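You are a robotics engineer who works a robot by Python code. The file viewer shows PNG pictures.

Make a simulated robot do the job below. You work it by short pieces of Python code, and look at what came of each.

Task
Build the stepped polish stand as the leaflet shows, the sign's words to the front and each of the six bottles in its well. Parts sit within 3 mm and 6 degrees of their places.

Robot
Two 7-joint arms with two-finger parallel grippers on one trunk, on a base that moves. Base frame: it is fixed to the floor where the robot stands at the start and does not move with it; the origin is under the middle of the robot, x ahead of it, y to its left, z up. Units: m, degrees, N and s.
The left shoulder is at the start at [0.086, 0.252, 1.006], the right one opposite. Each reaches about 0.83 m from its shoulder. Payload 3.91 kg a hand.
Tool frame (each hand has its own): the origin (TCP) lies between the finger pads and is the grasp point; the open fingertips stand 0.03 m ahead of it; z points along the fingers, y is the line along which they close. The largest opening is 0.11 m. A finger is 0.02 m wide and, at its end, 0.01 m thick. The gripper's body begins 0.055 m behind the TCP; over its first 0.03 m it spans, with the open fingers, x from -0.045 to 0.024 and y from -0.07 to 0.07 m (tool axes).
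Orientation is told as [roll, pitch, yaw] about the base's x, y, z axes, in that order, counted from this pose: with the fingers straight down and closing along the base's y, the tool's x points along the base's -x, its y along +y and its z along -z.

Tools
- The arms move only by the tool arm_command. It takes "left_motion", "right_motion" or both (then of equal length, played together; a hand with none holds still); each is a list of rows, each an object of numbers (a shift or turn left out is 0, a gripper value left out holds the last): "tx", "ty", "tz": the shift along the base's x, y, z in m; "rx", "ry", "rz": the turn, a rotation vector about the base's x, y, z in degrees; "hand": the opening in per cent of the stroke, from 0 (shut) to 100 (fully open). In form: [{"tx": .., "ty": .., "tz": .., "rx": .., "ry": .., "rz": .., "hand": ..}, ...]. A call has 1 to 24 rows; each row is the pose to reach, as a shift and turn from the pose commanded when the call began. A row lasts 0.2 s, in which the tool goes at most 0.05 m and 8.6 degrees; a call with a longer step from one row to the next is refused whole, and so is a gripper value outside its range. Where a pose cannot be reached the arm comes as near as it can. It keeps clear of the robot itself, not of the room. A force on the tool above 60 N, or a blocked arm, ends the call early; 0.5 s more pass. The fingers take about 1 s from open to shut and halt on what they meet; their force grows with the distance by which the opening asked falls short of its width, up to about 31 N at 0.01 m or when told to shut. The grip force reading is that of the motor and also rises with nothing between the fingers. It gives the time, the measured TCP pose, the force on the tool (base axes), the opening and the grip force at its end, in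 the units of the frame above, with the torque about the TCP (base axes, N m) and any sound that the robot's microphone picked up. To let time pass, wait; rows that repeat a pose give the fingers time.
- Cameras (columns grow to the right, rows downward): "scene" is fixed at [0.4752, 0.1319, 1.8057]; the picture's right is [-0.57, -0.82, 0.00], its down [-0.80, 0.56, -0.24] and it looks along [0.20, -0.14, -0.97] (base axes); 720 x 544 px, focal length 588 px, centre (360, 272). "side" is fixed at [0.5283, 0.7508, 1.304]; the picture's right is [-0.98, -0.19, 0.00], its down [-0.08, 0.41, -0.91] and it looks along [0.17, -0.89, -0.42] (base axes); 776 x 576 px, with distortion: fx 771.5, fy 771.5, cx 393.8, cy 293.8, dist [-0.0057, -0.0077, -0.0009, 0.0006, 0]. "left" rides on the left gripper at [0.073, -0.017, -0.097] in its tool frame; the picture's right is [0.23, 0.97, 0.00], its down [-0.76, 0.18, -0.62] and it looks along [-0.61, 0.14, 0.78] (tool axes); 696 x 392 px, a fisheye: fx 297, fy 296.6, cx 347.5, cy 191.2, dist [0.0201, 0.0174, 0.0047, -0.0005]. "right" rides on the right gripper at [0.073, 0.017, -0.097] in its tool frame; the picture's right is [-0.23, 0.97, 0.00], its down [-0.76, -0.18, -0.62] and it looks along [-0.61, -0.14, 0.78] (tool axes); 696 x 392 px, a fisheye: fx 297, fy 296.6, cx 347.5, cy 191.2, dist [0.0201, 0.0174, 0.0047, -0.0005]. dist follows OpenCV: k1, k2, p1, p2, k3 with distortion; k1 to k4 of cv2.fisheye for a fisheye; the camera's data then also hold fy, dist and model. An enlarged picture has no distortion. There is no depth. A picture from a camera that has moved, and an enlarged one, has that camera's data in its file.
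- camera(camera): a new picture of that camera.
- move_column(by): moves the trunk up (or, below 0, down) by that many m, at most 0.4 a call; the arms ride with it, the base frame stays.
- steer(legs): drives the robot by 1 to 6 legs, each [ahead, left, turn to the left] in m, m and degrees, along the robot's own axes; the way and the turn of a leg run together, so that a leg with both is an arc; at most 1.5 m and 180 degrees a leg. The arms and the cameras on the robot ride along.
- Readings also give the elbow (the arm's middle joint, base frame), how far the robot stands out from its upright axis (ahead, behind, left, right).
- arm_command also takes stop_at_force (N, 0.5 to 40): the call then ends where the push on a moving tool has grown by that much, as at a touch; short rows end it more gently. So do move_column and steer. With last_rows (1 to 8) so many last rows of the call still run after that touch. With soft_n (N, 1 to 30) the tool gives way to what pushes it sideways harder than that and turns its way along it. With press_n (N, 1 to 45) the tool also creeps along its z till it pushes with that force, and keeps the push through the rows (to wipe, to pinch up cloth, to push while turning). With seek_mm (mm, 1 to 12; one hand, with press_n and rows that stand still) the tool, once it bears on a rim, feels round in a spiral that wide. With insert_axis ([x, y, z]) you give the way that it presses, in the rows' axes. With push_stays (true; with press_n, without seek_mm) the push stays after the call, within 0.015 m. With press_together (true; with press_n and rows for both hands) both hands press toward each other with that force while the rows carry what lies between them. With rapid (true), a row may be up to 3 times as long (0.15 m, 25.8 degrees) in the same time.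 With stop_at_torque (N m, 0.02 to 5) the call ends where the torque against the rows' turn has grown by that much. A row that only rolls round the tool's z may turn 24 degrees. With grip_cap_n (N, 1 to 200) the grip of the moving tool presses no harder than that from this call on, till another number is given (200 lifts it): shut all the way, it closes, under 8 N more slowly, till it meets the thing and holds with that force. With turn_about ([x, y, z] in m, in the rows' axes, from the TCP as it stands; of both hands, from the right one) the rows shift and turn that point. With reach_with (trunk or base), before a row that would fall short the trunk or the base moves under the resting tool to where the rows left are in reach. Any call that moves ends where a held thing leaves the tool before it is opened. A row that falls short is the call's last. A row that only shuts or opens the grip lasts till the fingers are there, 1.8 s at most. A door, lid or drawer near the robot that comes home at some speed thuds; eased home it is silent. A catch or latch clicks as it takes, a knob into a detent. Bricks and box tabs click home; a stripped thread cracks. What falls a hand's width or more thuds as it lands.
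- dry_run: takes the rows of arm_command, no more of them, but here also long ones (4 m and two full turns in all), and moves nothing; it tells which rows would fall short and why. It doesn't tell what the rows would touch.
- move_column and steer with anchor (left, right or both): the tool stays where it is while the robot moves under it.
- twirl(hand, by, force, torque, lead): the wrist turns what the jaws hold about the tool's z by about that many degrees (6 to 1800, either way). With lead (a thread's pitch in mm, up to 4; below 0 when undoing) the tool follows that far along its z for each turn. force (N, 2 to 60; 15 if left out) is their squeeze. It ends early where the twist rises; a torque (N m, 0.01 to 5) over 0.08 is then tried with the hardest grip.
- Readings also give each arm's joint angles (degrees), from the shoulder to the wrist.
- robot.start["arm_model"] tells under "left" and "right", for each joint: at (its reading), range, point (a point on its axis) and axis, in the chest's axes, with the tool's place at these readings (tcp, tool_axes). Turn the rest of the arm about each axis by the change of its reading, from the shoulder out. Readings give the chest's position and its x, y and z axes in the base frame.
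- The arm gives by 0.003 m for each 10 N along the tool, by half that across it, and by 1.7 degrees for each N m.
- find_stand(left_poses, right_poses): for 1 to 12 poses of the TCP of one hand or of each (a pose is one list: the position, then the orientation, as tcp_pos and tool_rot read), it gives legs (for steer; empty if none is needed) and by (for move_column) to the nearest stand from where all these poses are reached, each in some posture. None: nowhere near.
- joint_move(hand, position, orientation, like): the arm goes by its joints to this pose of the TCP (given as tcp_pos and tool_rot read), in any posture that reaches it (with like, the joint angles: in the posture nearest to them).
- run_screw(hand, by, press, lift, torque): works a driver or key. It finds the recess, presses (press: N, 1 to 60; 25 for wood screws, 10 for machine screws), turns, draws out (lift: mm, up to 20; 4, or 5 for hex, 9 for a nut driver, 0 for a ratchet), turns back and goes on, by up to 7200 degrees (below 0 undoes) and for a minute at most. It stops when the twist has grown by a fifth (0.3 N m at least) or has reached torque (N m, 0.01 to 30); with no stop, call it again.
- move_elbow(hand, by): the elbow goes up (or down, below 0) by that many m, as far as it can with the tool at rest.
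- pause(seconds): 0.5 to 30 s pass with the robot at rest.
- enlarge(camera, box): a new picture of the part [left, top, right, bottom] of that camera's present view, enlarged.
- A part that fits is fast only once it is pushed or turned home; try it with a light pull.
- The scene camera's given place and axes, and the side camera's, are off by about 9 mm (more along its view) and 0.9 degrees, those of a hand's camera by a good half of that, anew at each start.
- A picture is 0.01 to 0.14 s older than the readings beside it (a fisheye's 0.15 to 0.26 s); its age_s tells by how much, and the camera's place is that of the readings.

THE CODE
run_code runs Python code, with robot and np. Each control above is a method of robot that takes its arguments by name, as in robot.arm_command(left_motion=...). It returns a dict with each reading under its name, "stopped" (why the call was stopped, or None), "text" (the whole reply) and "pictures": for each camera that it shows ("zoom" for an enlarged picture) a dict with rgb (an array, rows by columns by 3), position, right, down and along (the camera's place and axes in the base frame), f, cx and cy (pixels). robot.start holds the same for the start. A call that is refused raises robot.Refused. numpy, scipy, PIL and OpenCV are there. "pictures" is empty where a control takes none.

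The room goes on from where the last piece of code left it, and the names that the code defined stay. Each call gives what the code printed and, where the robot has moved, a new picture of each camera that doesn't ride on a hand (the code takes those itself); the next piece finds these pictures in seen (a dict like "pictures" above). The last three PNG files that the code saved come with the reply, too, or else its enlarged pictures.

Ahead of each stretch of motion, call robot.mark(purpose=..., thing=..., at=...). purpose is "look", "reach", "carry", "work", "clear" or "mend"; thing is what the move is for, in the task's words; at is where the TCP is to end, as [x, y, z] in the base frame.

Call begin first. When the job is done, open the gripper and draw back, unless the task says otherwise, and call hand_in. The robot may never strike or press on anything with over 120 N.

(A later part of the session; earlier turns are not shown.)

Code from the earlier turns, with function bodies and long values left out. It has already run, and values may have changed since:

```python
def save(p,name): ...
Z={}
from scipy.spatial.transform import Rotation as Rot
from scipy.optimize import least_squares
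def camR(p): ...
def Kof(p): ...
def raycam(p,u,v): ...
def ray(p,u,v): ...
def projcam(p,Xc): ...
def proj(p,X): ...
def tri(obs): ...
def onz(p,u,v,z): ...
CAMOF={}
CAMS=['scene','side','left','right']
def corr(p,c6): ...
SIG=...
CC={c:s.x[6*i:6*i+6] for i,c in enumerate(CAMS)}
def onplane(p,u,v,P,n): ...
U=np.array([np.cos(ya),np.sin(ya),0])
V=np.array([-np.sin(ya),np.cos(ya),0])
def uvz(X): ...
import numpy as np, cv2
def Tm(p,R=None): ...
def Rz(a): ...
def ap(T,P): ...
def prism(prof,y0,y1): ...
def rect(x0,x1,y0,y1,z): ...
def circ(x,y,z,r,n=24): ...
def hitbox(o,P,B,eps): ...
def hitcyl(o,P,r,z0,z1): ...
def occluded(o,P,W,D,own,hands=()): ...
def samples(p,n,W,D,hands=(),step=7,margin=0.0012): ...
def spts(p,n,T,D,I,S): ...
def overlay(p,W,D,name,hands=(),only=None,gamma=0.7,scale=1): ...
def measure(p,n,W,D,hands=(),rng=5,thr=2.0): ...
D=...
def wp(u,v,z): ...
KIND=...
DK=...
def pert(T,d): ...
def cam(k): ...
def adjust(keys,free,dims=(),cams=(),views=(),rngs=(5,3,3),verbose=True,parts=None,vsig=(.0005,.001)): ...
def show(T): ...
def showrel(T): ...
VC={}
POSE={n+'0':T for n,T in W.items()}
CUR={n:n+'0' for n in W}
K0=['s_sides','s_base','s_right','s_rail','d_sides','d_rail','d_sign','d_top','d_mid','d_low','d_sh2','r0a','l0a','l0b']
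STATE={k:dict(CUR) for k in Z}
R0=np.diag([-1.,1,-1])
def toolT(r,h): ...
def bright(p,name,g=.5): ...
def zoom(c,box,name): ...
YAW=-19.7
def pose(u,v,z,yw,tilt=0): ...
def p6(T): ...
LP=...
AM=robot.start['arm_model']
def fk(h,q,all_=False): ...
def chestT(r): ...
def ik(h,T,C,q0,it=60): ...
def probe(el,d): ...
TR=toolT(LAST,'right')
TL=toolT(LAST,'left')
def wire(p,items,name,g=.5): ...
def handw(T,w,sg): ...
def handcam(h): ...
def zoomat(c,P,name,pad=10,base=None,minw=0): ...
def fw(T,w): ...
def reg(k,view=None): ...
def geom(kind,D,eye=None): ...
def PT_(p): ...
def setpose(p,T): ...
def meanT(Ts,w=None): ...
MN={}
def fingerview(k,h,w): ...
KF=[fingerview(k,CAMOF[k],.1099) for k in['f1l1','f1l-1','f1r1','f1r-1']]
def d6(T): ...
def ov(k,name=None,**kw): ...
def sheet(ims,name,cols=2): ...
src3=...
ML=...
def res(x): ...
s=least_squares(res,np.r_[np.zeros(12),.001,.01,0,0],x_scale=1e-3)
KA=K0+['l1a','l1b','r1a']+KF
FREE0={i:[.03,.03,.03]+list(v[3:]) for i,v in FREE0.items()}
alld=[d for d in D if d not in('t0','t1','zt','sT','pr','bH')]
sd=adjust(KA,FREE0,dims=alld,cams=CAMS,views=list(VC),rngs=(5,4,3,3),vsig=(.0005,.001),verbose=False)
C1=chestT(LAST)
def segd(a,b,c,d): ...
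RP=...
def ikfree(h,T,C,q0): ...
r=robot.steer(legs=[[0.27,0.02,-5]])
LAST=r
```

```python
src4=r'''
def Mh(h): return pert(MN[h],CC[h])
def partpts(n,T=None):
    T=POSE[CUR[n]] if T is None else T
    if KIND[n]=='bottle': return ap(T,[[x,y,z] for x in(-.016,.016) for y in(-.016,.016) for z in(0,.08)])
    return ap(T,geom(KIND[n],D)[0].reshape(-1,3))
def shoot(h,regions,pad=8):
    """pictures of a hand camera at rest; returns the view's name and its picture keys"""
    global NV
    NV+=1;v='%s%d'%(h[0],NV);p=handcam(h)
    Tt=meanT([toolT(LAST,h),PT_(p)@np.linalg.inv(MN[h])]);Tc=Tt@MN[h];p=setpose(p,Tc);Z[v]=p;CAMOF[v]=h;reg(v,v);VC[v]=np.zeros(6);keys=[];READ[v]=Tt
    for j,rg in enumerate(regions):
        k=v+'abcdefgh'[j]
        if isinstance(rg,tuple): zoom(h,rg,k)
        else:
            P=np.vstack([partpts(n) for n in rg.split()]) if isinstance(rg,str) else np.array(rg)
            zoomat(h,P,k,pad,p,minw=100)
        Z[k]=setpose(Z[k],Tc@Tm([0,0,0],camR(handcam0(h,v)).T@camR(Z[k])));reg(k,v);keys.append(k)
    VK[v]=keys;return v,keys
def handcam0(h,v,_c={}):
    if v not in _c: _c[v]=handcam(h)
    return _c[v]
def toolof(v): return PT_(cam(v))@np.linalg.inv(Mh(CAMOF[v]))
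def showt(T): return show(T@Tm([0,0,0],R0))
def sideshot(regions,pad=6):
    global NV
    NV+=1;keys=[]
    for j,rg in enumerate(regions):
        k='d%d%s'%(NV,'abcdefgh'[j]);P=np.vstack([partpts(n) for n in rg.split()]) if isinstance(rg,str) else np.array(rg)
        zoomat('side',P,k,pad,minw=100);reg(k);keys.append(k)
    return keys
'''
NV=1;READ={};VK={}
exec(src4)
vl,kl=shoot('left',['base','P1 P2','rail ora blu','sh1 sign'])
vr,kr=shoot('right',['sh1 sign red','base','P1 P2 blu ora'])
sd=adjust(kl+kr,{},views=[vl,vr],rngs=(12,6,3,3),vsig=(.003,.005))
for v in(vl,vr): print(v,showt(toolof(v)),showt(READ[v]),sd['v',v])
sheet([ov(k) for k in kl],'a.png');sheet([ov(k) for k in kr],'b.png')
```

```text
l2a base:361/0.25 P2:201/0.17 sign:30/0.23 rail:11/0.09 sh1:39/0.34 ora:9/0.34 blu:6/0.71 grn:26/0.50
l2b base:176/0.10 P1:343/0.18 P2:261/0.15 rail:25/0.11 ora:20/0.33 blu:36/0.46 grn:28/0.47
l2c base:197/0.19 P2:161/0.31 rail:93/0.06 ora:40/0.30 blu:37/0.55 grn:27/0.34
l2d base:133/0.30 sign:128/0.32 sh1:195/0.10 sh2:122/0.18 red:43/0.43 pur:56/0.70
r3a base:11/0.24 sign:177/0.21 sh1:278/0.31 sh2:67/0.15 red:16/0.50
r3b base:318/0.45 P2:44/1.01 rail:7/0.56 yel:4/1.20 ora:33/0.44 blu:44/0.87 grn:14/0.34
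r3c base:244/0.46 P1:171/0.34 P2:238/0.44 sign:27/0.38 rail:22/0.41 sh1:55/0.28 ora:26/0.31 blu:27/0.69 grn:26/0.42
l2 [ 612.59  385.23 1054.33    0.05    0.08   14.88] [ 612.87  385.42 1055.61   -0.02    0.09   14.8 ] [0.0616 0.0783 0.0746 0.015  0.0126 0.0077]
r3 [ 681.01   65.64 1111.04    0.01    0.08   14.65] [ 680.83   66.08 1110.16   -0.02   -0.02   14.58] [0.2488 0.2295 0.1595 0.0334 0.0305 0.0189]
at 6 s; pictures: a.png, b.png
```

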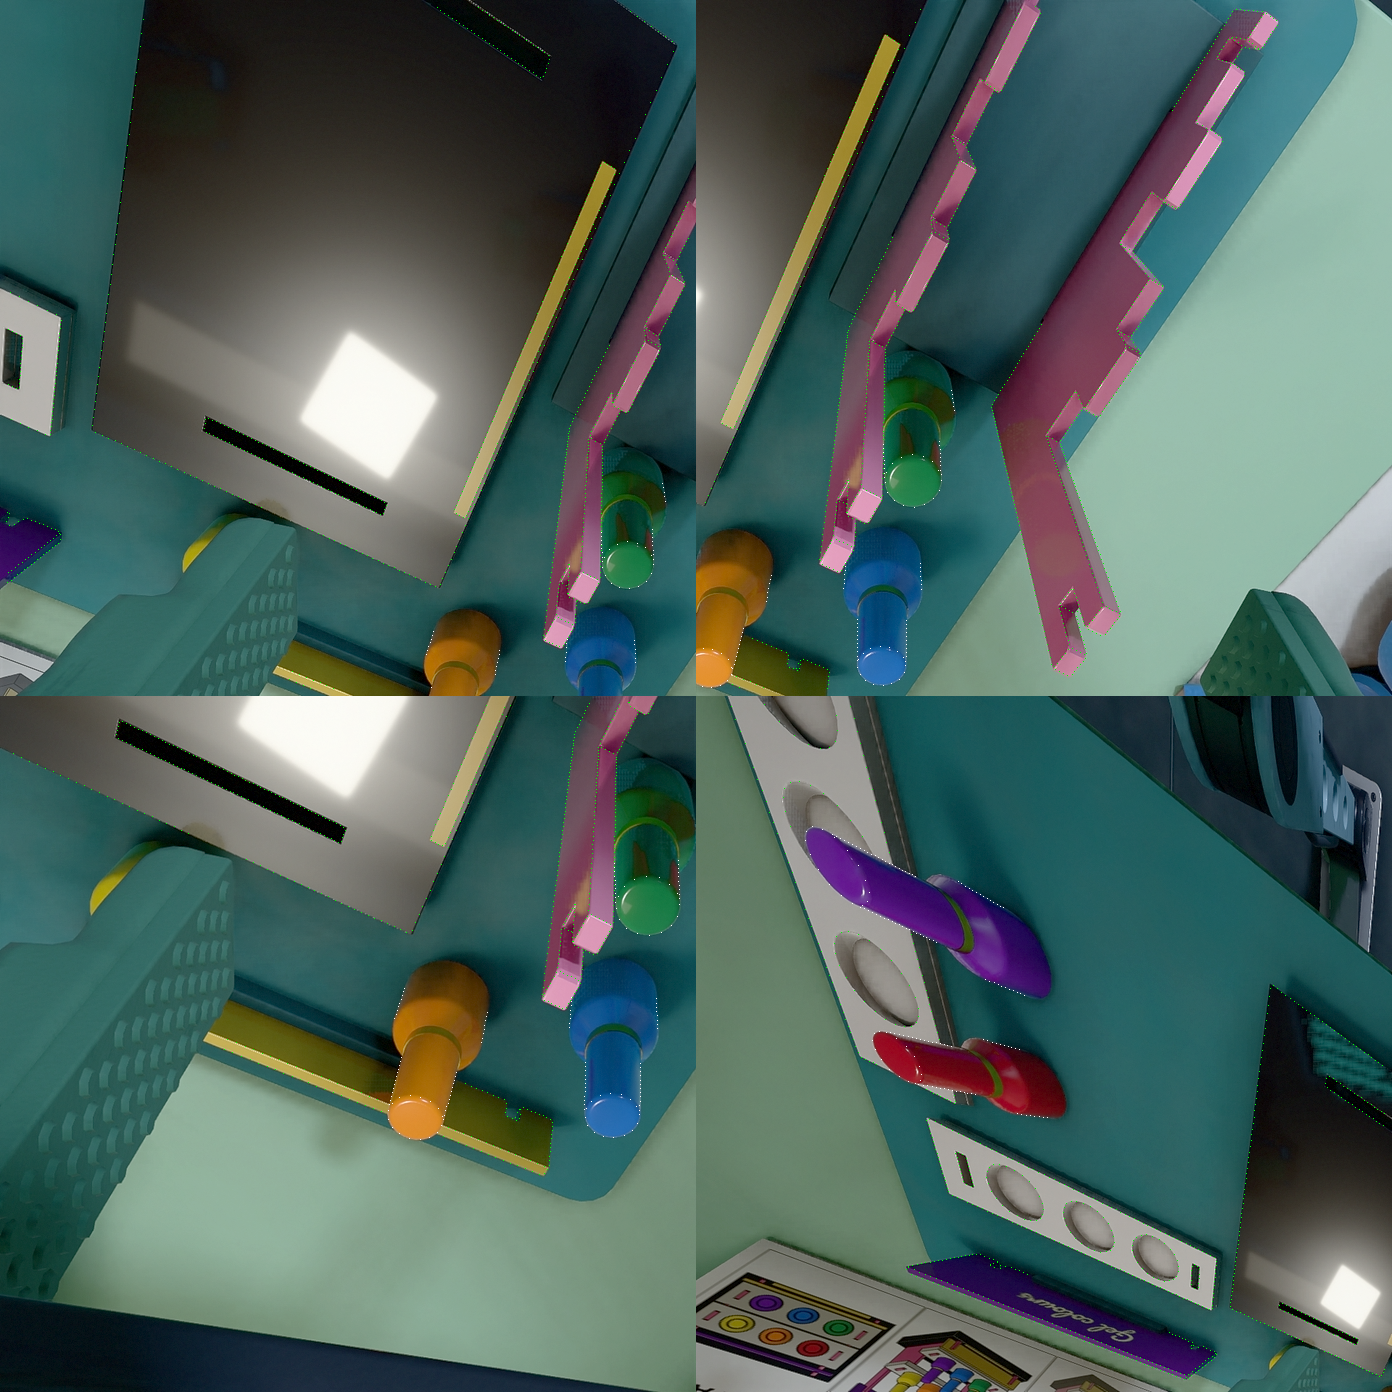

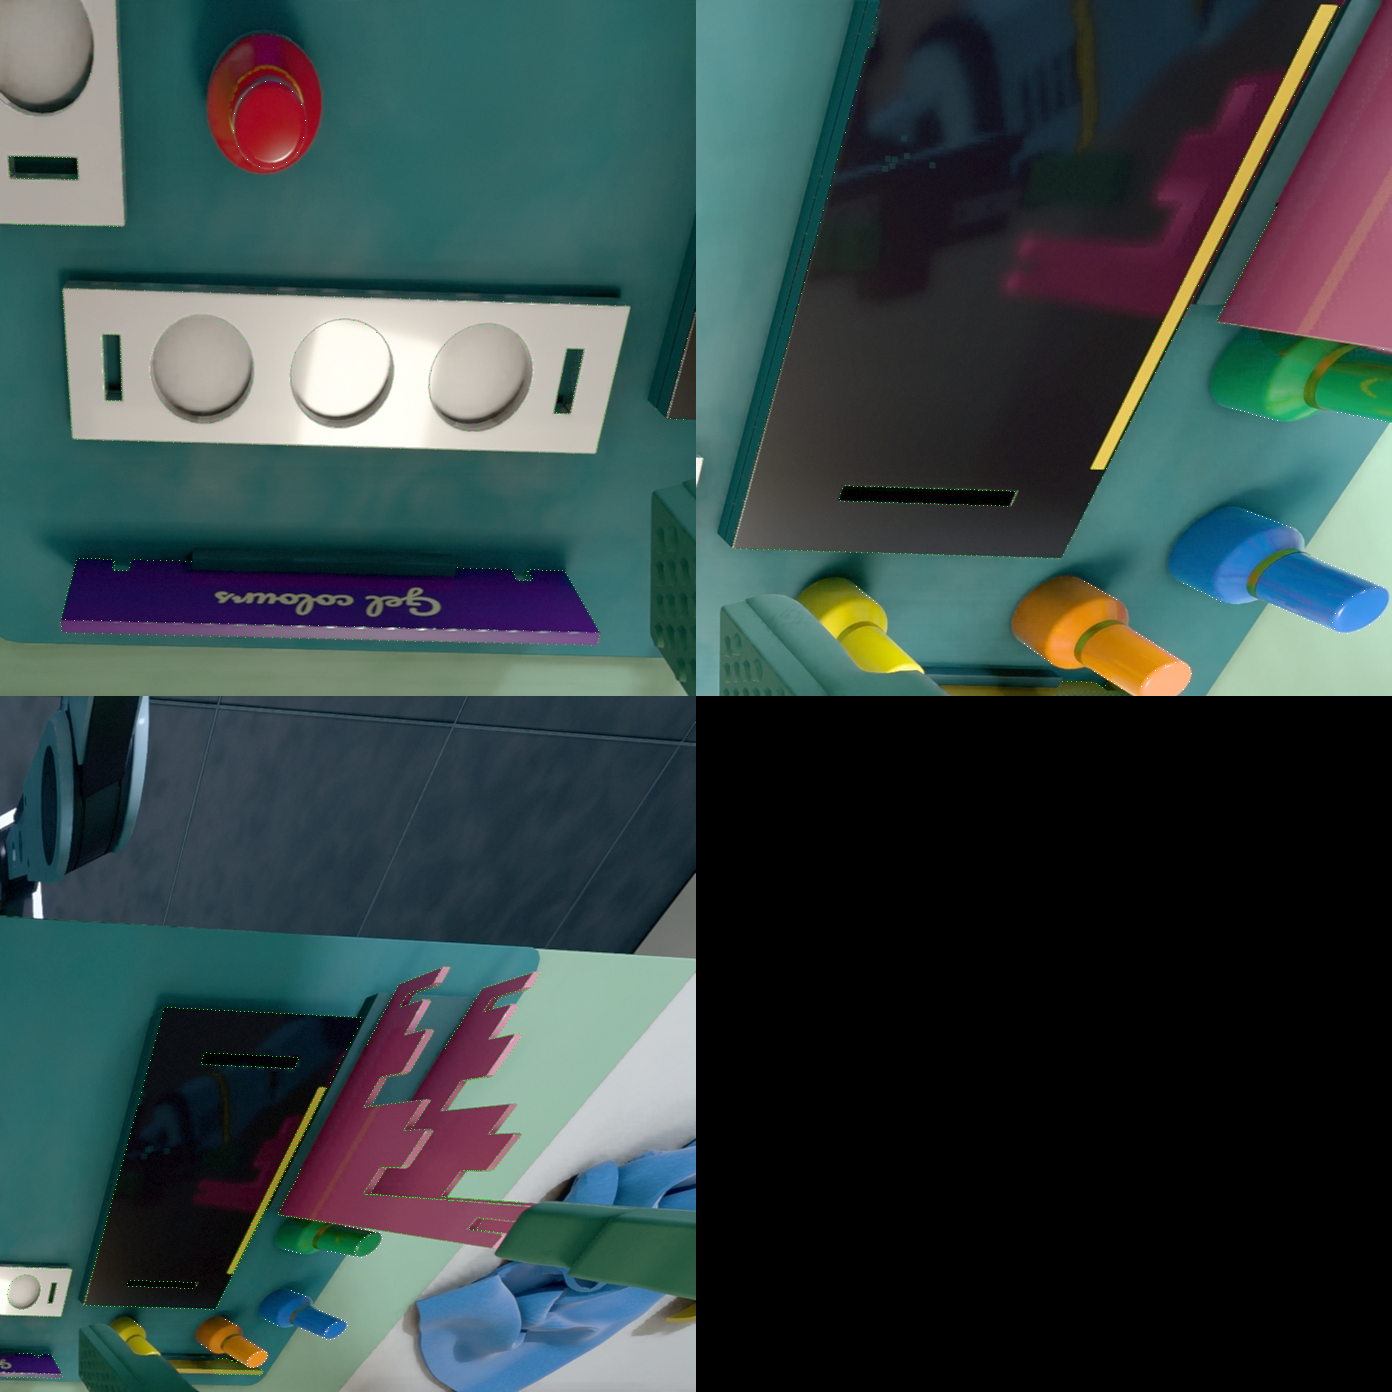

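```python
KA+=kl+kr
sd=adjust(KA,FREE0,dims=alld,cams=CAMS,views=list(VC),rngs=(3,3),vsig=(.0005,.001),verbose=False)
for c in CAMS: print(c,CC[c][:3]*1000,np.degrees(CC[c][3:]),sd['c',c])
for i in FREE0: print(i,show(POSE[i]))
print(sd['p','base0']);print({k:round(float(v),2) for k,v in D.items()})
src5=r'''
def handboxes(w,h):
    a=w*500;sg=-1 if h=='left' else 1;B=[]
    for x,t,z0,z1 in[(10,10.5,10,30),(11,15,-25,10),(14,17,-55,-25)]: B+=[[-x,x,a,a+t,z0,z1],[-x,x,-a-t,-a,z0,z1]]
    B+=[[-24,24,-50,50,-98,-55],[-45,-22,-27,27,-100,-55],[-42,42,-42,42,-150,-96],[-60,60,-60,60,-250,-140],[24,80,sg*10-14,sg*10+14,-116,-97],[64,100,sg*19-16,sg*19+16,-124,-89]]
    return np.array(B)/1000
def boxpts(B,st=.005):
    out=[]
    for b in B:
        g=[np.linspace(b[2*i],b[2*i+1],max(2,int(np.ceil((b[2*i+1]-b[2*i])/(st if b[4]>-.13 else .012)))+1)) for i in range(3)]
        P=np.stack(np.meshgrid(*g,indexing='ij'),-1);m=np.ones(P.shape[:3],bool);m[1:-1,1:-1,1:-1]=False;out.append(P[m])
    return np.vstack(out)
def sdbox(P,B):
    d=np.full(len(P),9.)
    for b in B:
        q=np.abs(P-(b[0::2]+b[1::2])/2)-(b[1::2]-b[0::2])/2;d=np.minimum(d,np.linalg.norm(np.maximum(q,0),axis=1)+np.minimum(q.max(1),0))
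    return d
def sdcyl(P,r,z0,z1):
    q=np.c_[np.hypot(P[:,0],P[:,1])-r,np.abs(P[:,2]-(z0+z1)/2)-(z1-z0)/2];return np.linalg.norm(np.maximum(q,0),axis=1)+np.minimum(q.max(1),0)
def sdpart(n,P):
    Pl=ap(np.linalg.inv(POSE[CUR[n]]),P);k=KIND[n]
    if k=='bottle': return np.minimum(sdcyl(Pl,.0162,0,.038),sdcyl(Pl,.01,0,.079))
    d=sdbox(Pl,geom(k,D)[1])
    if k=='shelf':
        for q in(-1,0,1): d=np.maximum(d,-sdcyl(Pl-[q*D['wp']/1e3,0,0],D['wr']/1e3,-WD,.05))
    return d
def heldpts(n):
    if KIND[n]=='bottle': return np.array([[r*np.cos(a),r*np.sin(a),z] for r,zs in((.0162,np.linspace(0,.036,8)),(.008,[0]),(.01,np.linspace(.04,.079,8))) for z in zs for a in np.arange(20)*np.pi/10])
    return boxpts(geom(KIND[n],D)[1],.004)
def lerpT(A,B,t): return Tm(A[:3,3]+(B[:3,3]-A[:3,3])*t,Rot.from_rotvec(Rot.from_matrix(B[:3,:3]@A[:3,:3].T).as_rotvec()*t).as_matrix()@A[:3,:3])
def path(T0,w0,keys,v=.04,om=7.8,acc=.014,vend=.003):
    """keys: (pose, opening in m or None, blend radius); gives one (pose, opening) a row"""
    Ts=[T0];ws=[w0];rs=[0]
    for T,w,b in keys: Ts.append(T);ws.append(ws[-1] if w is None else w);rs.append(b)
    X=[];prev=np.zeros(3)
    for T,w in zip(Ts,ws):
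        rv=Rot.from_matrix(T[:3,:3]@T0[:3,:3].T).as_rotvec();a=np.linalg.norm(rv)
        if a>1e-6 and np.linalg.norm(rv*(1-2*np.pi/a)-prev)<np.linalg.norm(rv-prev): rv=rv*(1-2*np.pi/a)
        prev=rv;X.append(np.r_[T[:3,3],rv,w])
    X=np.array(X);pts=[X[0]]
    for i in range(1,len(X)-1):
        la=np.linalg.norm(X[i,:3]-X[i-1,:3])+1e-9;lb=np.linalg.norm(X[i+1,:3]-X[i,:3])+1e-9
        fa=min(rs[i]/la,rs[i]/(rs[i]+rs[i-1]+1e-9),1);fb=min(rs[i]/lb,rs[i]/(rs[i]+rs[i+1]+1e-9),1)
        a=X[i]+(X[i-1]-X[i])*fa;b=X[i]+(X[i+1]-X[i])*fb
        pts+=[(1-t)**2*a+2*t*(1-t)*X[i]+t*t*b for t in np.linspace(0,1,15)]
    pts=np.array(pts+[X[-1]]);d=np.diff(pts,axis=0)
    s=np.r_[0,np.cumsum(np.maximum(np.linalg.norm(d[:,:3],axis=1),np.degrees(np.linalg.norm(d[:,3:6],axis=1))/om*v)+1e-9)]
    n=1
    while True:
        k=np.arange(n);st=np.minimum(np.minimum(.006+acc*k,vend+acc*.8*k[::-1]),v)
        if st.sum()>=s[-1]: break
        n+=1
    ss=np.cumsum(st)*s[-1]/st.sum();Y=np.array([np.interp(ss,s,pts[:,j]) for j in range(7)]).T
    return [(Tm(y[:3],Rot.from_rotvec(y[3:6]).as_matrix()@T0[:3,:3]),y[6]) for y in Y]
def rows(T0,PP,hand=True):
    out=[]
    for T,w in PP:
        d=T[:3,3]-T0[:3,3];rv=Rot.from_matrix(T[:3,:3]@T0[:3,:3].T).as_rotvec(degrees=True)
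        r=dict(zip(['tx','ty','tz','rx','ry','rz'],[round(float(x),5) for x in np.r_[d,rv]]))
        if hand: r['hand']=float(np.clip(round(w/.11*100,2),0,100))
        out.append(r)
    return out
def check(h,PP,held=None,other=None,detail=()):
    o='right' if h=='left' else 'left';best={};q=LAST[h+'_joint angles'];C=chestT(LAST);PP=[(EST[h],WID[h])]+PP
    def upd(k,d,i):
        if k not in best or d<best[k][0]: best[k]=(round(float(d),1),i)
    hp=ap(GR[h],heldpts(held)) if held else None;det={}
    for i in np.arange(.5,len(PP)-.9,.5):
        a,b=PP[int(np.floor(i))],PP[int(np.ceil(i))];T=lerpT(a[0],b[0],.5);w=LAST[h+'_gripper_width'] if held else (a[1]+b[1])/2
        sets={'hand':ap(T,boxpts(handboxes(w,h)))}
        if held: sets['held']=ap(T,hp)
        if i%1==0:
            q,e,p=ik(h,T,C,q,14);t=np.linspace(0,1,25)[:,None];arm=p[3]+(p[5]-p[3])*t;upd('ik',-e*1e3,i)
            for n in CUR:
                if n!=held: upd('arm-'+n,(sdpart(n,arm).min()-.07)*1e3,i)
        To,wo=(EST[o],LAST[o+'_gripper_width']) if other is None else other[min(int(i),len(other)-1)]
        for s_,P in sets.items():
            for n in CUR:
                if n!=held:
                    d=sdpart(n,P).min()*1e3;upd(s_+'-'+n,d,i)
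                    if s_+'-'+n in detail: det.setdefault(s_+'-'+n,[]).append(round(float(d)))
            upd(s_+'-other',sdbox(ap(np.linalg.inv(To),P),handboxes(wo,o)).min()*1e3,i);upd(s_+'-mat',(P[:,2].min()-.807)*1e3,i)
            upd(s_+'-leaflet',np.min((.866-P@U)*.875+(P[:,2]-.8)*.484)*1e3,i)
    print(h,len(PP)-1,'rows;',' '.join('%s %s@%s'%(k,v[0],v[1]) for k,v in sorted(best.items(),key=lambda x:x[1][0]) if v[0]<35),'| q',np.round(q))
    for k,v in det.items(): print(k,v)
def brief(r,hs):
    for h in hs: print(' ',h,showt(toolT(r,h)),'F',np.round([np.dot(r[h+'_force'],U),np.dot(r[h+'_force'],V),r[h+'_force'][2]],1),'Tq',r[h+'_torque'],'w',r[h+'_gripper_width'],'g',r[h+'_finger_force'],'q',np.round(r[h+'_joint angles']),'elb',uvz(np.array(r[h+'_elbow'])))
    known=('t:','left_tcp','left_tool','left_force:','left_torque:','left_gripper','left_finger','left_joint','left_elbow','right_tcp','right_tool','right_force:','right_torque:','right_gripper','right_finger','right_joint','right_elbow','trunk travel','robot x','stands out','chest ')
    print('  t',r['t'],'stopped:',r['stopped'],'chest',r['chest position'],[l for l in r['text'].split('\n') if not l.startswith(known)])
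def run(plans,hand=True,**kw):
    """plans: {hand: rows of (pose, opening)}"""
    global LAST
    n=max(len(p) for p in plans.values());plans={h:p+[p[-1]]*(n-len(p)) for h,p in plans.items()}
    assert n<=24,n
    hf={h:(hand[h] if isinstance(hand,dict) else hand) for h in plans}
    r=robot.arm_command(**{h+'_motion':rows(EST[h],p,hf[h]) for h,p in plans.items()},**kw);LAST=r
    for h,p in plans.items():
        EST[h]=p[-1][0] if not r['stopped'] else toolT(r,h)
        if hf[h]: WID[h]=p[-1][1]
    brief(r,plans);return r
def dry(plans):
    n=max(len(p) for p in plans.values());print('dry:',robot.dry_run(**{h+'_motion':rows(EST[h],p+[p[-1]]*(n-len(p)),False) for h,p in plans.items()})['text'])
def up(T,dz,du=0,dv=0): return Tm(wp(du,dv,dz))@T
'''
exec(src5)
# well depth from the side picture
T=POSE['sh20'];p=cam('d_sh2')
for dz in(0,5,6,7,8): print(dz,proj(p,ap(T,np.array([[-D['wp']+D['wr']*np.cos(a),D['wr']*np.sin(a),-dz] for a in np.linspace(0,6.28,200)])/1e3))[:,1].min())
print(p['rgb'][275:315,540:550].mean((1,2)).round())
WD=.007
EST={'left':toolof(vl),'right':toolof(vr)};WID={'left':.11,'right':.11};GR={}
GP=Tm([.056,0,.041],R0)
G=POSE['P20']@GP;print(showt(G))
PP=path(EST['left'],.11,[(up(G,130,-10),.03,.05),(up(G,32,-1),.03,0)])
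check('left',PP);dry({'left':PP})
```

```text
scene [ 0.3756  7.2209 -4.0038] [ 1.0779 -0.1131  0.877 ] [0.7447 0.721  1.0845 0.0379 0.0367 0.0323]
side [-4.3139  2.4905  0.9065] [-0.4642  0.1519  0.3667] [0.7969 0.9951 0.7127 0.0173 0.031  0.0185]
left [-1.607  -0.8471  3.2445] [-0.4096 -0.4145  0.0558] [0.1023 0.1921 1.1643 0.0386 0.0368 0.0188]
right [2.5091 3.6499 5.6769] [-0.6303  0.3484  0.1415] [0.1136 0.2339 1.1428 0.0427 0.041  0.0175]
base0 [625.11 288.84 826.95   0.     0.    -0.24]
P10 [507.78 444.21 816.16  -0.03   0.    -0.18]
P20 [507.6  384.05 816.17  -0.02  -0.    -0.18]
sign0 [791.36 107.37 806.4   -0.11  -0.    89.85]
rail0 [792.02 347.97 806.35  -0.11   0.    89.83]
sh10 [716.09 107.64 817.83   0.     0.    89.85]
sh20 [582.    11.52 817.86   0.     0.     0.4 ]
red0 [640.86  77.79 806.28   0.    -0.    19.7 ]
pur0 [580.87  77.97 806.26   0.    -0.    19.7 ]
yel0 [758.52 276.45 806.22  -0.    -0.    19.7 ]
ora0 [755.2  381.69 806.25   0.    -0.    19.7 ]
blu0 [724.34 438.19 806.33   0.    -0.    19.7 ]
grn0 [654.85 413.23 806.36   0.     0.    19.7 ]
[0.6524 0.3475 1.161  0.0006 0.0006 0.0359]
{'t': 4.95, 'z1': 27.62, 'za': 11.4, 'zb': 42.63, 'z2': 69.75, 'zd': 84.71, 'z3': 164.88, 'zf': 147.26, 'a0': 6.88, 'a1': 12.79, 'b0': 28.53, 'b1': 48.25, 'c': 64.16, 'd0': 79.24, 'd1': 98.88, 'e': 114.33, 'f0': 121.14, 'f1': 127.2, 'L': 134.05, 't0': 28.8, 't1': 99.8, 'zt': 9.5, 'signL': 189.88, 'signH': 51.72, 'signN': 10.06, 'railL': 190.25, 'railH': 31.59, 'railN': 10.15, 'sp': 154.41, 'nw': 6.37, 'bL': 200.11, 'bW': 141.58, 'bsw': 5.8, 'bs0': -32.57, 'bs1': 38.86, 'gL': 130.49, 'g0': 64.29, 'g1': 69.45, 'sL': 184.41, 'sW': 47.65, 'ssw': 5.79, 'ssl': 20.82, 'wp': 47.11, 'wr': 17.2, 'sT': 12.0, 'br': 16.16, 'cr0': 9.69, 'cr1': 8.96, 'ctr': 8.84, 'bH': 79.09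, 'pr': 0.8, 'pg': 0.12, 'pw': 9.87, 'pt': 0.19, 'pi': 0.1}
0 278.11411504876895
5 293.12738669847454
6 296.1226680722458
7 299.1154988315804
8 302.1058819827342
[117. 117. 122. 107.  64.  53.  54.  55.  53.  48.  47.  48.  47.  47.  46.  45.  45.  44.  44.  43.  44.  43.  43.  43.  43.  40.  47.  58.  58.  62.  62.
  72.  76.  79.  81.  85.  90.  91.  91.  95.]
[563.6  383.88 857.18  -0.02  -0.    -0.18]
left 9 rows; ik -0.0@9.0 hand-P2 12.5@7.0 hand-P1 23.8@9.0 hand-base 32.2@9.0 | q [  99.   49. -100.  124.   73.  -79.   62.]
dry: every row is in reach
at 6 s; pictures: scene, side
```

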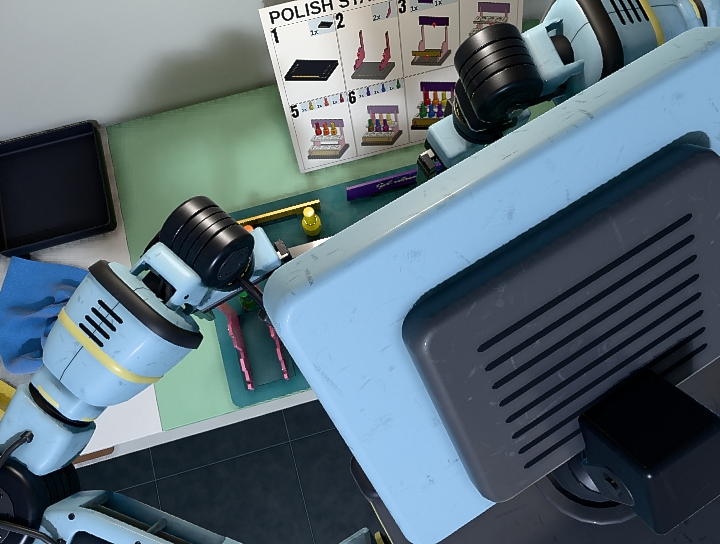

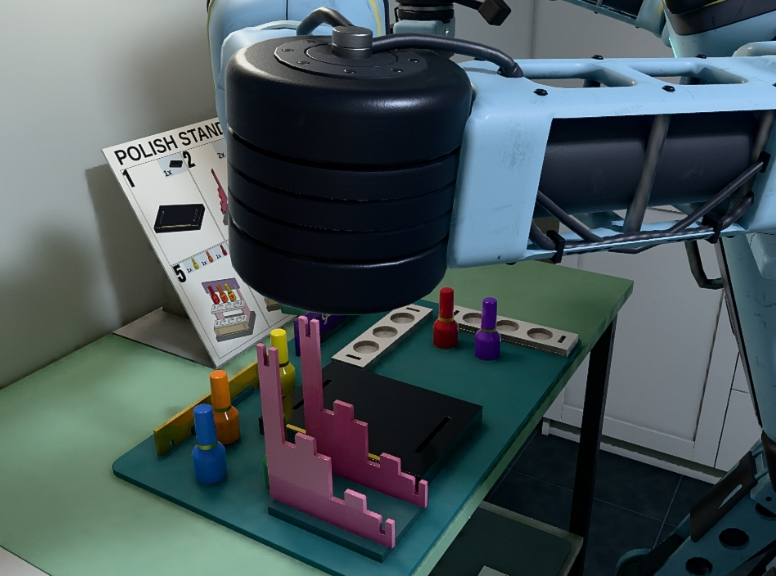

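```python
WD=.0076;D['sT']=11.6
def mark(purpose,thing,T): robot.mark(purpose=purpose,thing=thing,at=[round(float(x),4) for x in T[:3,3]])
mark('reach','side panel',G)
run({'left':PP})
def locate(h,regions,free=None,extra=(),rngs=(14,7,3,3),verbose=False,parts=None):
    v,ks=shoot(h,regions)
    Tm_=meanT([EST[h],READ[v]]);VC[v]=d6(np.linalg.inv(PT_(Z[v]))@Tm_@MN[h])
    sd=adjust(ks+list(extra),free or {},views=[v],rngs=rngs,vsig=(.0015,.002),verbose=verbose,parts=parts)
    print(v,'seen',showt(toolof(v)),'aimed',showt(EST[h]),'sd',np.round(sd['v',v],2));EST[h]=toolof(v);return v,ks
vl,kl=locate('left',['P2','P1','base'],verbose=True)
vr,kr=shoot('right',[(540,0,696,130)])
sheet([ov(k) for k in kl+kr],'a.png');save(Z[vl],'b.png')
```

```text
left [562.58 385.19 889.9    0.1    0.    -0.  ] F [-0.   0.4  0.3] Tq [0.0, -0.01, -0.01] w 0.0312 g 0.0 q [ 95.  49. -96. 124.  72. -81.  62.] elb [ 394.8  636.  1133.5]
  t 7.7 stopped: None chest [0.293, 0.0059, 1.2054] ["left joints allow a turn about the tool's z of: [240.0, -110.0]"]
l4a base:113/0.57 P1:147/0.18 P2:184/0.18
l4b base:31/0.39 P1:148/0.19 P2:174/0.19
l4c base:214/0.53 P2:38/0.23 sh1:56/0.17
l4 seen [562.59 385.04 890.76   0.07   0.14  -0.04] aimed [562.6  383.88 889.18  -0.02  -0.    -0.18] sd [0.08 0.14 0.08 0.05 0.02 0.02]
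at 8 s; pictures: scene, side, a.png, b.png
```

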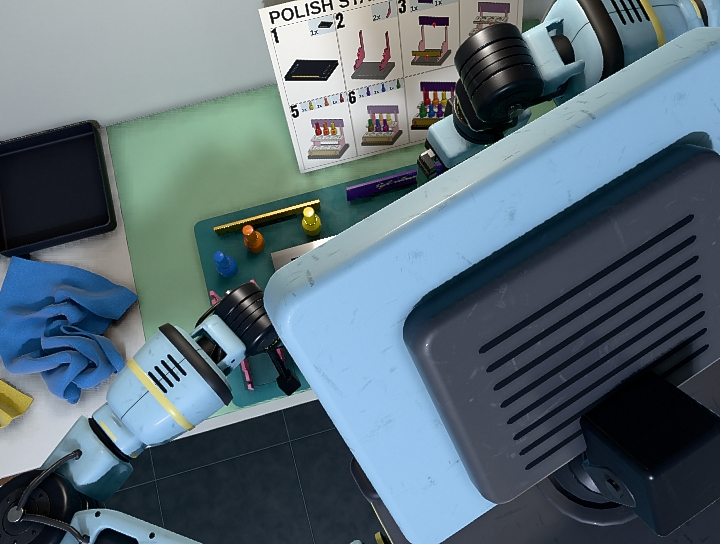

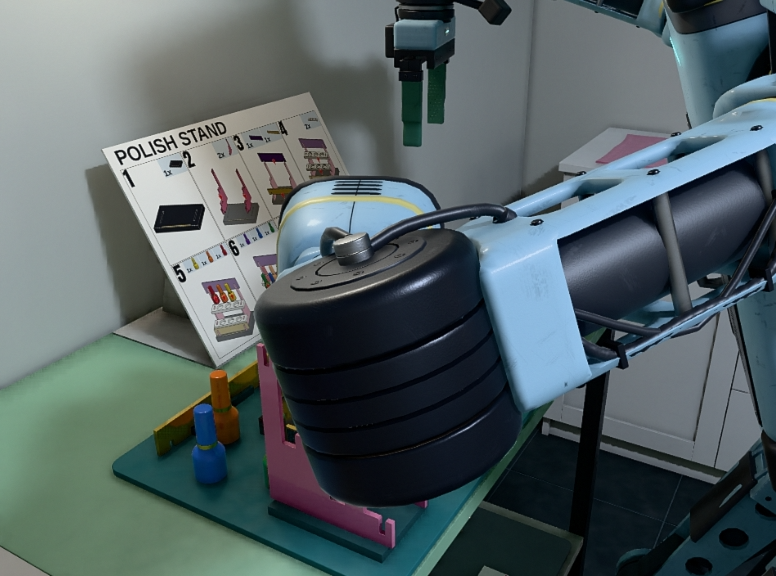

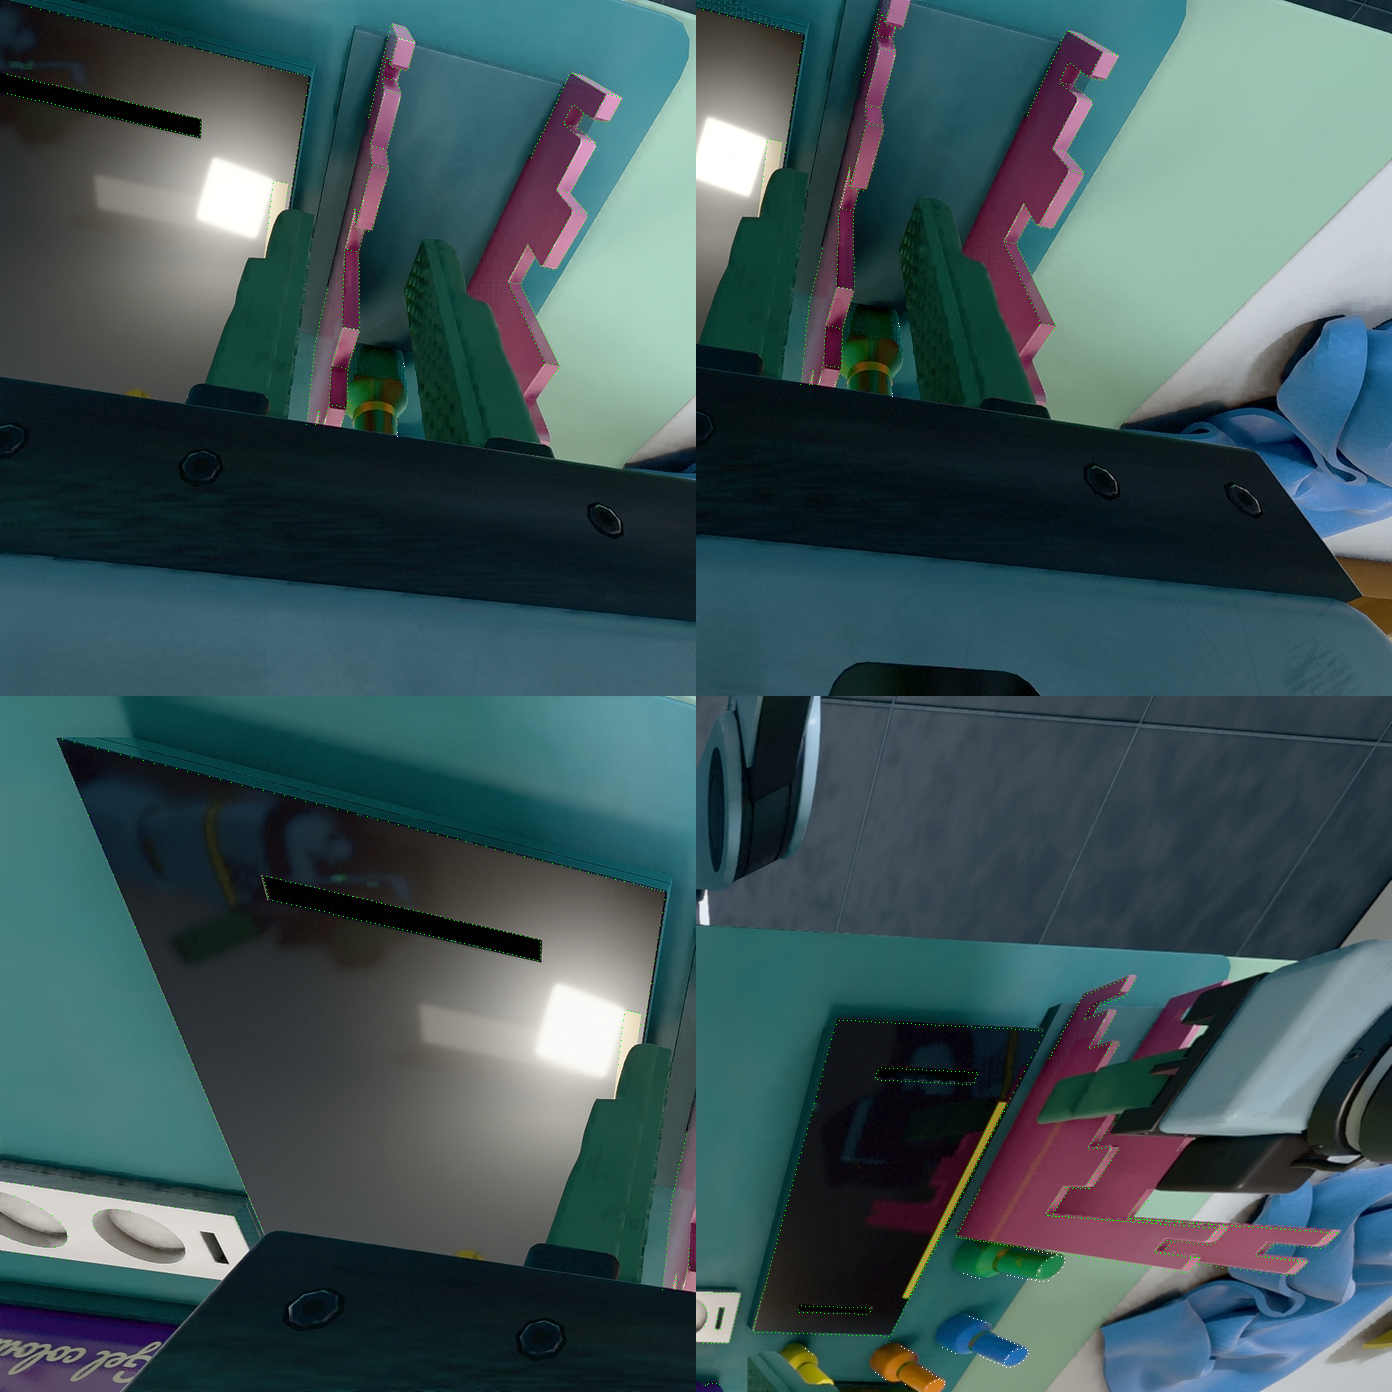

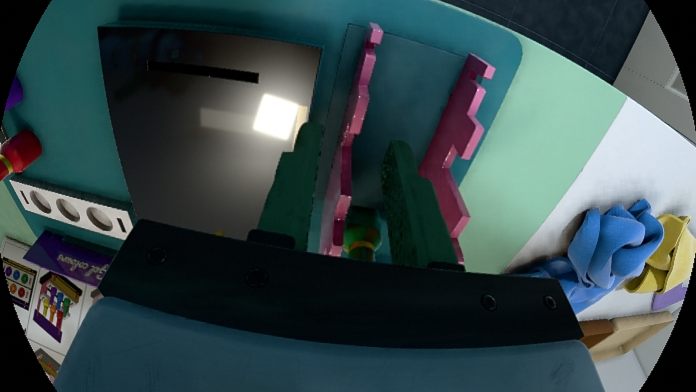

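```python
PP=path(EST['left'],WID['left'],[(G,.016,0)])+[(G,0.)]
check('left',PP[:-1])
run({'left':PP})
POSE['P2g']=POSE['P20'].copy();CUR['P2']='P2g'
vl,kl=locate('left',[(300,0,440,200),(400,20,580,260),(40,0,330,230)],free={'P2g':[.001,.001,.0003,.01,.003,.01]},verbose=True)
print(show(POSE['P2g']),show(POSE['P20']));print('tool in part',showrel(np.linalg.inv(POSE['P2g'])@EST['left']@Tm([0,0,0],R0)))
sheet([ov(k) for k in kl],'a.png')
```

```text
left 4 rows; ik -0.0@4.0 hand-base 5.5@4.0 hand-P2 5.5@4.0 hand-rack 10.9@4.0 hand-P1 13.7@4.0 arm-P2 18.2@4.0 hand-mat 20.2@4.0 | q [ 91.  48. -97. 121.  68. -79.  61.]
  left [562.64 383.83 854.1   -0.1   -0.4   -0.5 ] F [0.2 1.5 0.6] Tq [0.02, 0.0, 0.06] w 0.0049 g 31.1 q [ 92.  48. -98. 121.  68. -78.  61.] elb [ 394.8  630.5 1119. ]
  t 9.2 stopped: None chest [0.2932, 0.006, 1.2054] ["left joints allow a turn about the tool's z of: [240.0, -120.0]"]
l6a base:70/0.40 P1:14/0.80 P2:200/0.24
l6b P1:258/0.27 P2:78/0.30
l6c base:199/0.37 P2:58/0.18 sh1:69/0.09 red:12/0.75
l6 seen [564.14 383.28 853.68  -0.02  -0.29  -0.47] aimed [563.6  383.88 857.18  -0.02  -0.    -0.18] sd [0.08 0.14 0.06 0.06 0.02 0.02]
[507.62 383.96 816.08  -0.     0.07  -0.47] [507.6  384.05 816.17  -0.02  -0.    -0.18]
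tool in part [56.48 -0.22 37.67 -0.02 -0.35 -0.01]
at 9 s; pictures: scene, side, a.png
```

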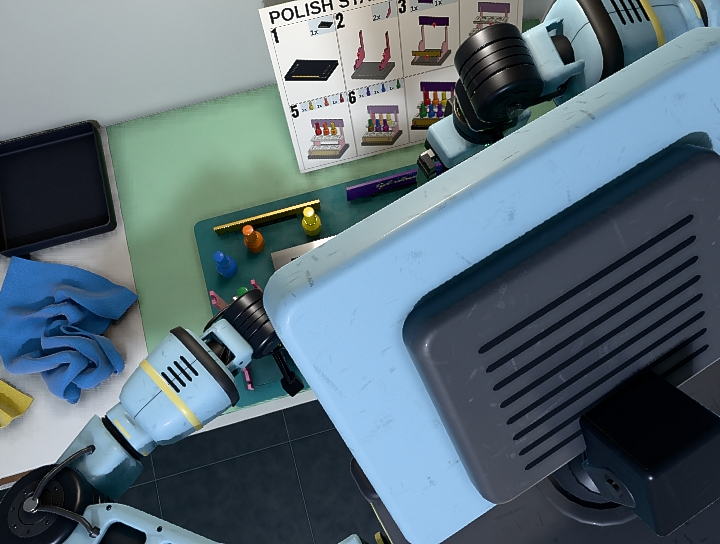

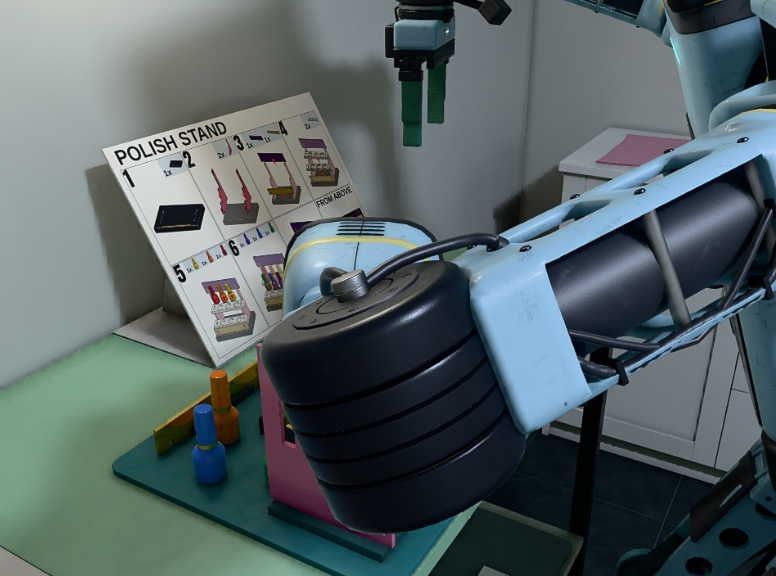

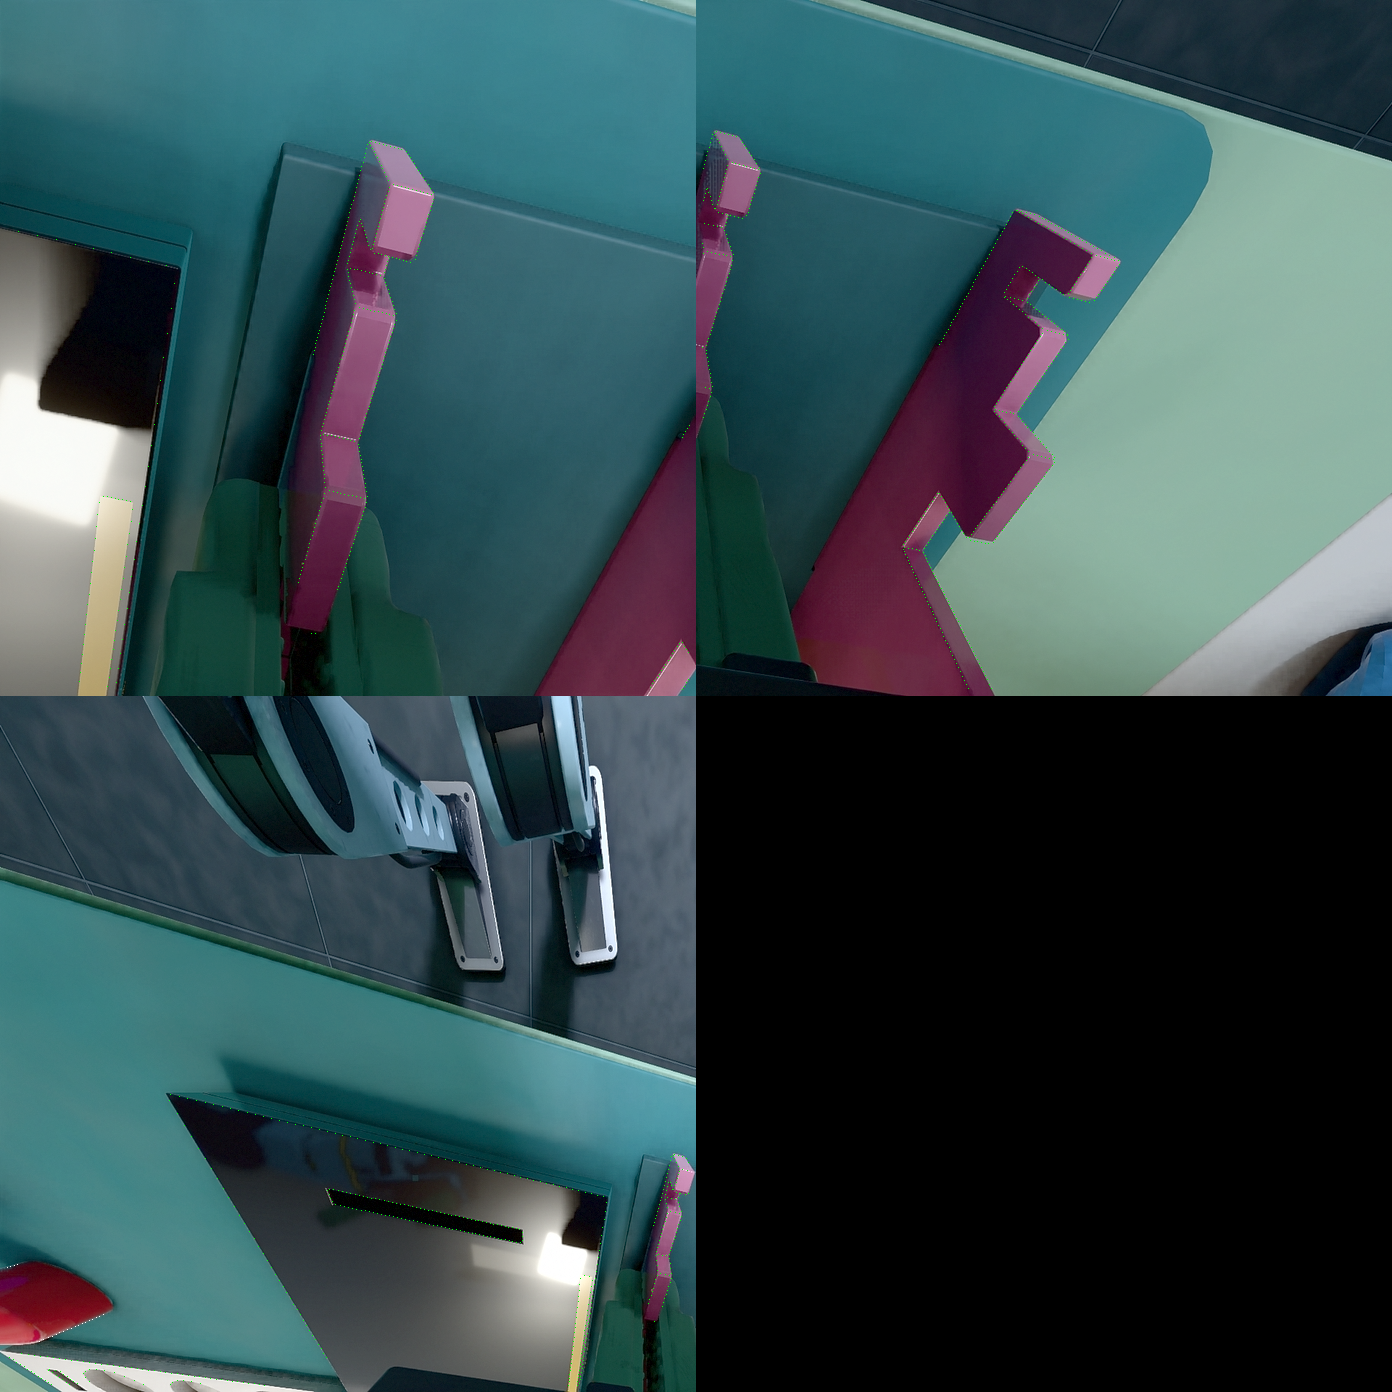

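```python
CMD={'left':Tm(wp(563.6,382.72,855.6),Rz(YAW)@Rot.from_euler('xyz',[-.11,-.14,-.32],degrees=True).as_matrix()@R0),'right':EST['right'].copy()}
_run0=run
def run(plans,hand=True,**kw):
    for h,p in plans.items():
        T=p[-1][0];CMD[h]=Tm(CMD[h][:3,3]+T[:3,3]-EST[h][:3,3],T[:3,:3]@EST[h][:3,:3].T@CMD[h][:3,:3])
    r=_run0(plans,hand,**kw)
    for h in plans: print('  cmd',showt(CMD[h]))
    return r
inv=np.linalg.inv
GR['left']=inv(EST['left'])@POSE['P2g']
def sidegoal(sg): return POSE[CUR['base']]@Tm([sg*D['sp']/2e3,.06705,0],Rz(-90))
Tg=sidegoal(1)@inv(GR['left']);print(showt(Tg))
E0=EST['left']
PP=path(E0,0,[(up(E0,38),None,.022),(up(lerpT(E0,Tg,.35),38,-12,-15),None,.05),(up(Tg,34),None,.014),(up(Tg,18),None,0)]);PP+=PP[-1:]
check('left',PP,'P2',detail=['held-rack','held-base','held-grn','held-P1']);dry({'left':PP})
```

```text
[702.13 299.09 864.61  -0.02  -0.35 -90.25]
left 17 rows; held-rack -4.0@1.0 ik -0.0@17.0 held-mat 2.4@0.5 held-base 8.5@17.0 hand-rack 10.3@0.5 hand-base 10.4@0.5 hand-P1 13.7@0.5 held-grn 14.6@0.5 hand-mat 19.6@0.5 hand-yel 30.2@16.0 held-sh1 34.7@17.0 | q [ 99.  23. -97.  91.  80. -79. -35.]
held-base [21, 21, 20, 20, 17, 19, 19, 19, 20, 20, 20, 21, 21, 21, 22, 22, 22, 22, 23, 23, 23, 23, 24, 24, 24, 24, 23, 21, 16, 11, 10, 8, 8, 8]
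held-P1 [55, 55, 55, 56, 57, 59, 61, 62, 63, 64, 65, 66, 67, 67, 68, 69, 69, 70, 71, 72, 73, 74, 77, 81, 85, 91, 95, 99, 101, 104, 104, 104, 104, 104]
held-rack [-3, -4, 6, 16, 22, 29, 29, 30, 30, 31, 32, 33, 34, 35, 36, 37, 38, 40, 41, 42, 43, 44, 47, 51, 57, 63, 67, 72, 72, 72, 71, 71, 71, 71]
held-grn [15, 15, 15, 16, 23, 33, 42, 50, 56, 61, 65, 67, 68, 67, 64, 61, 56, 50, 44, 39, 36, 34, 35, 38, 41, 46, 50, 54, 55, 57, 57, 57, 57, 57]
dry: every row is in reach
at 9 s; pictures: scene, side
```

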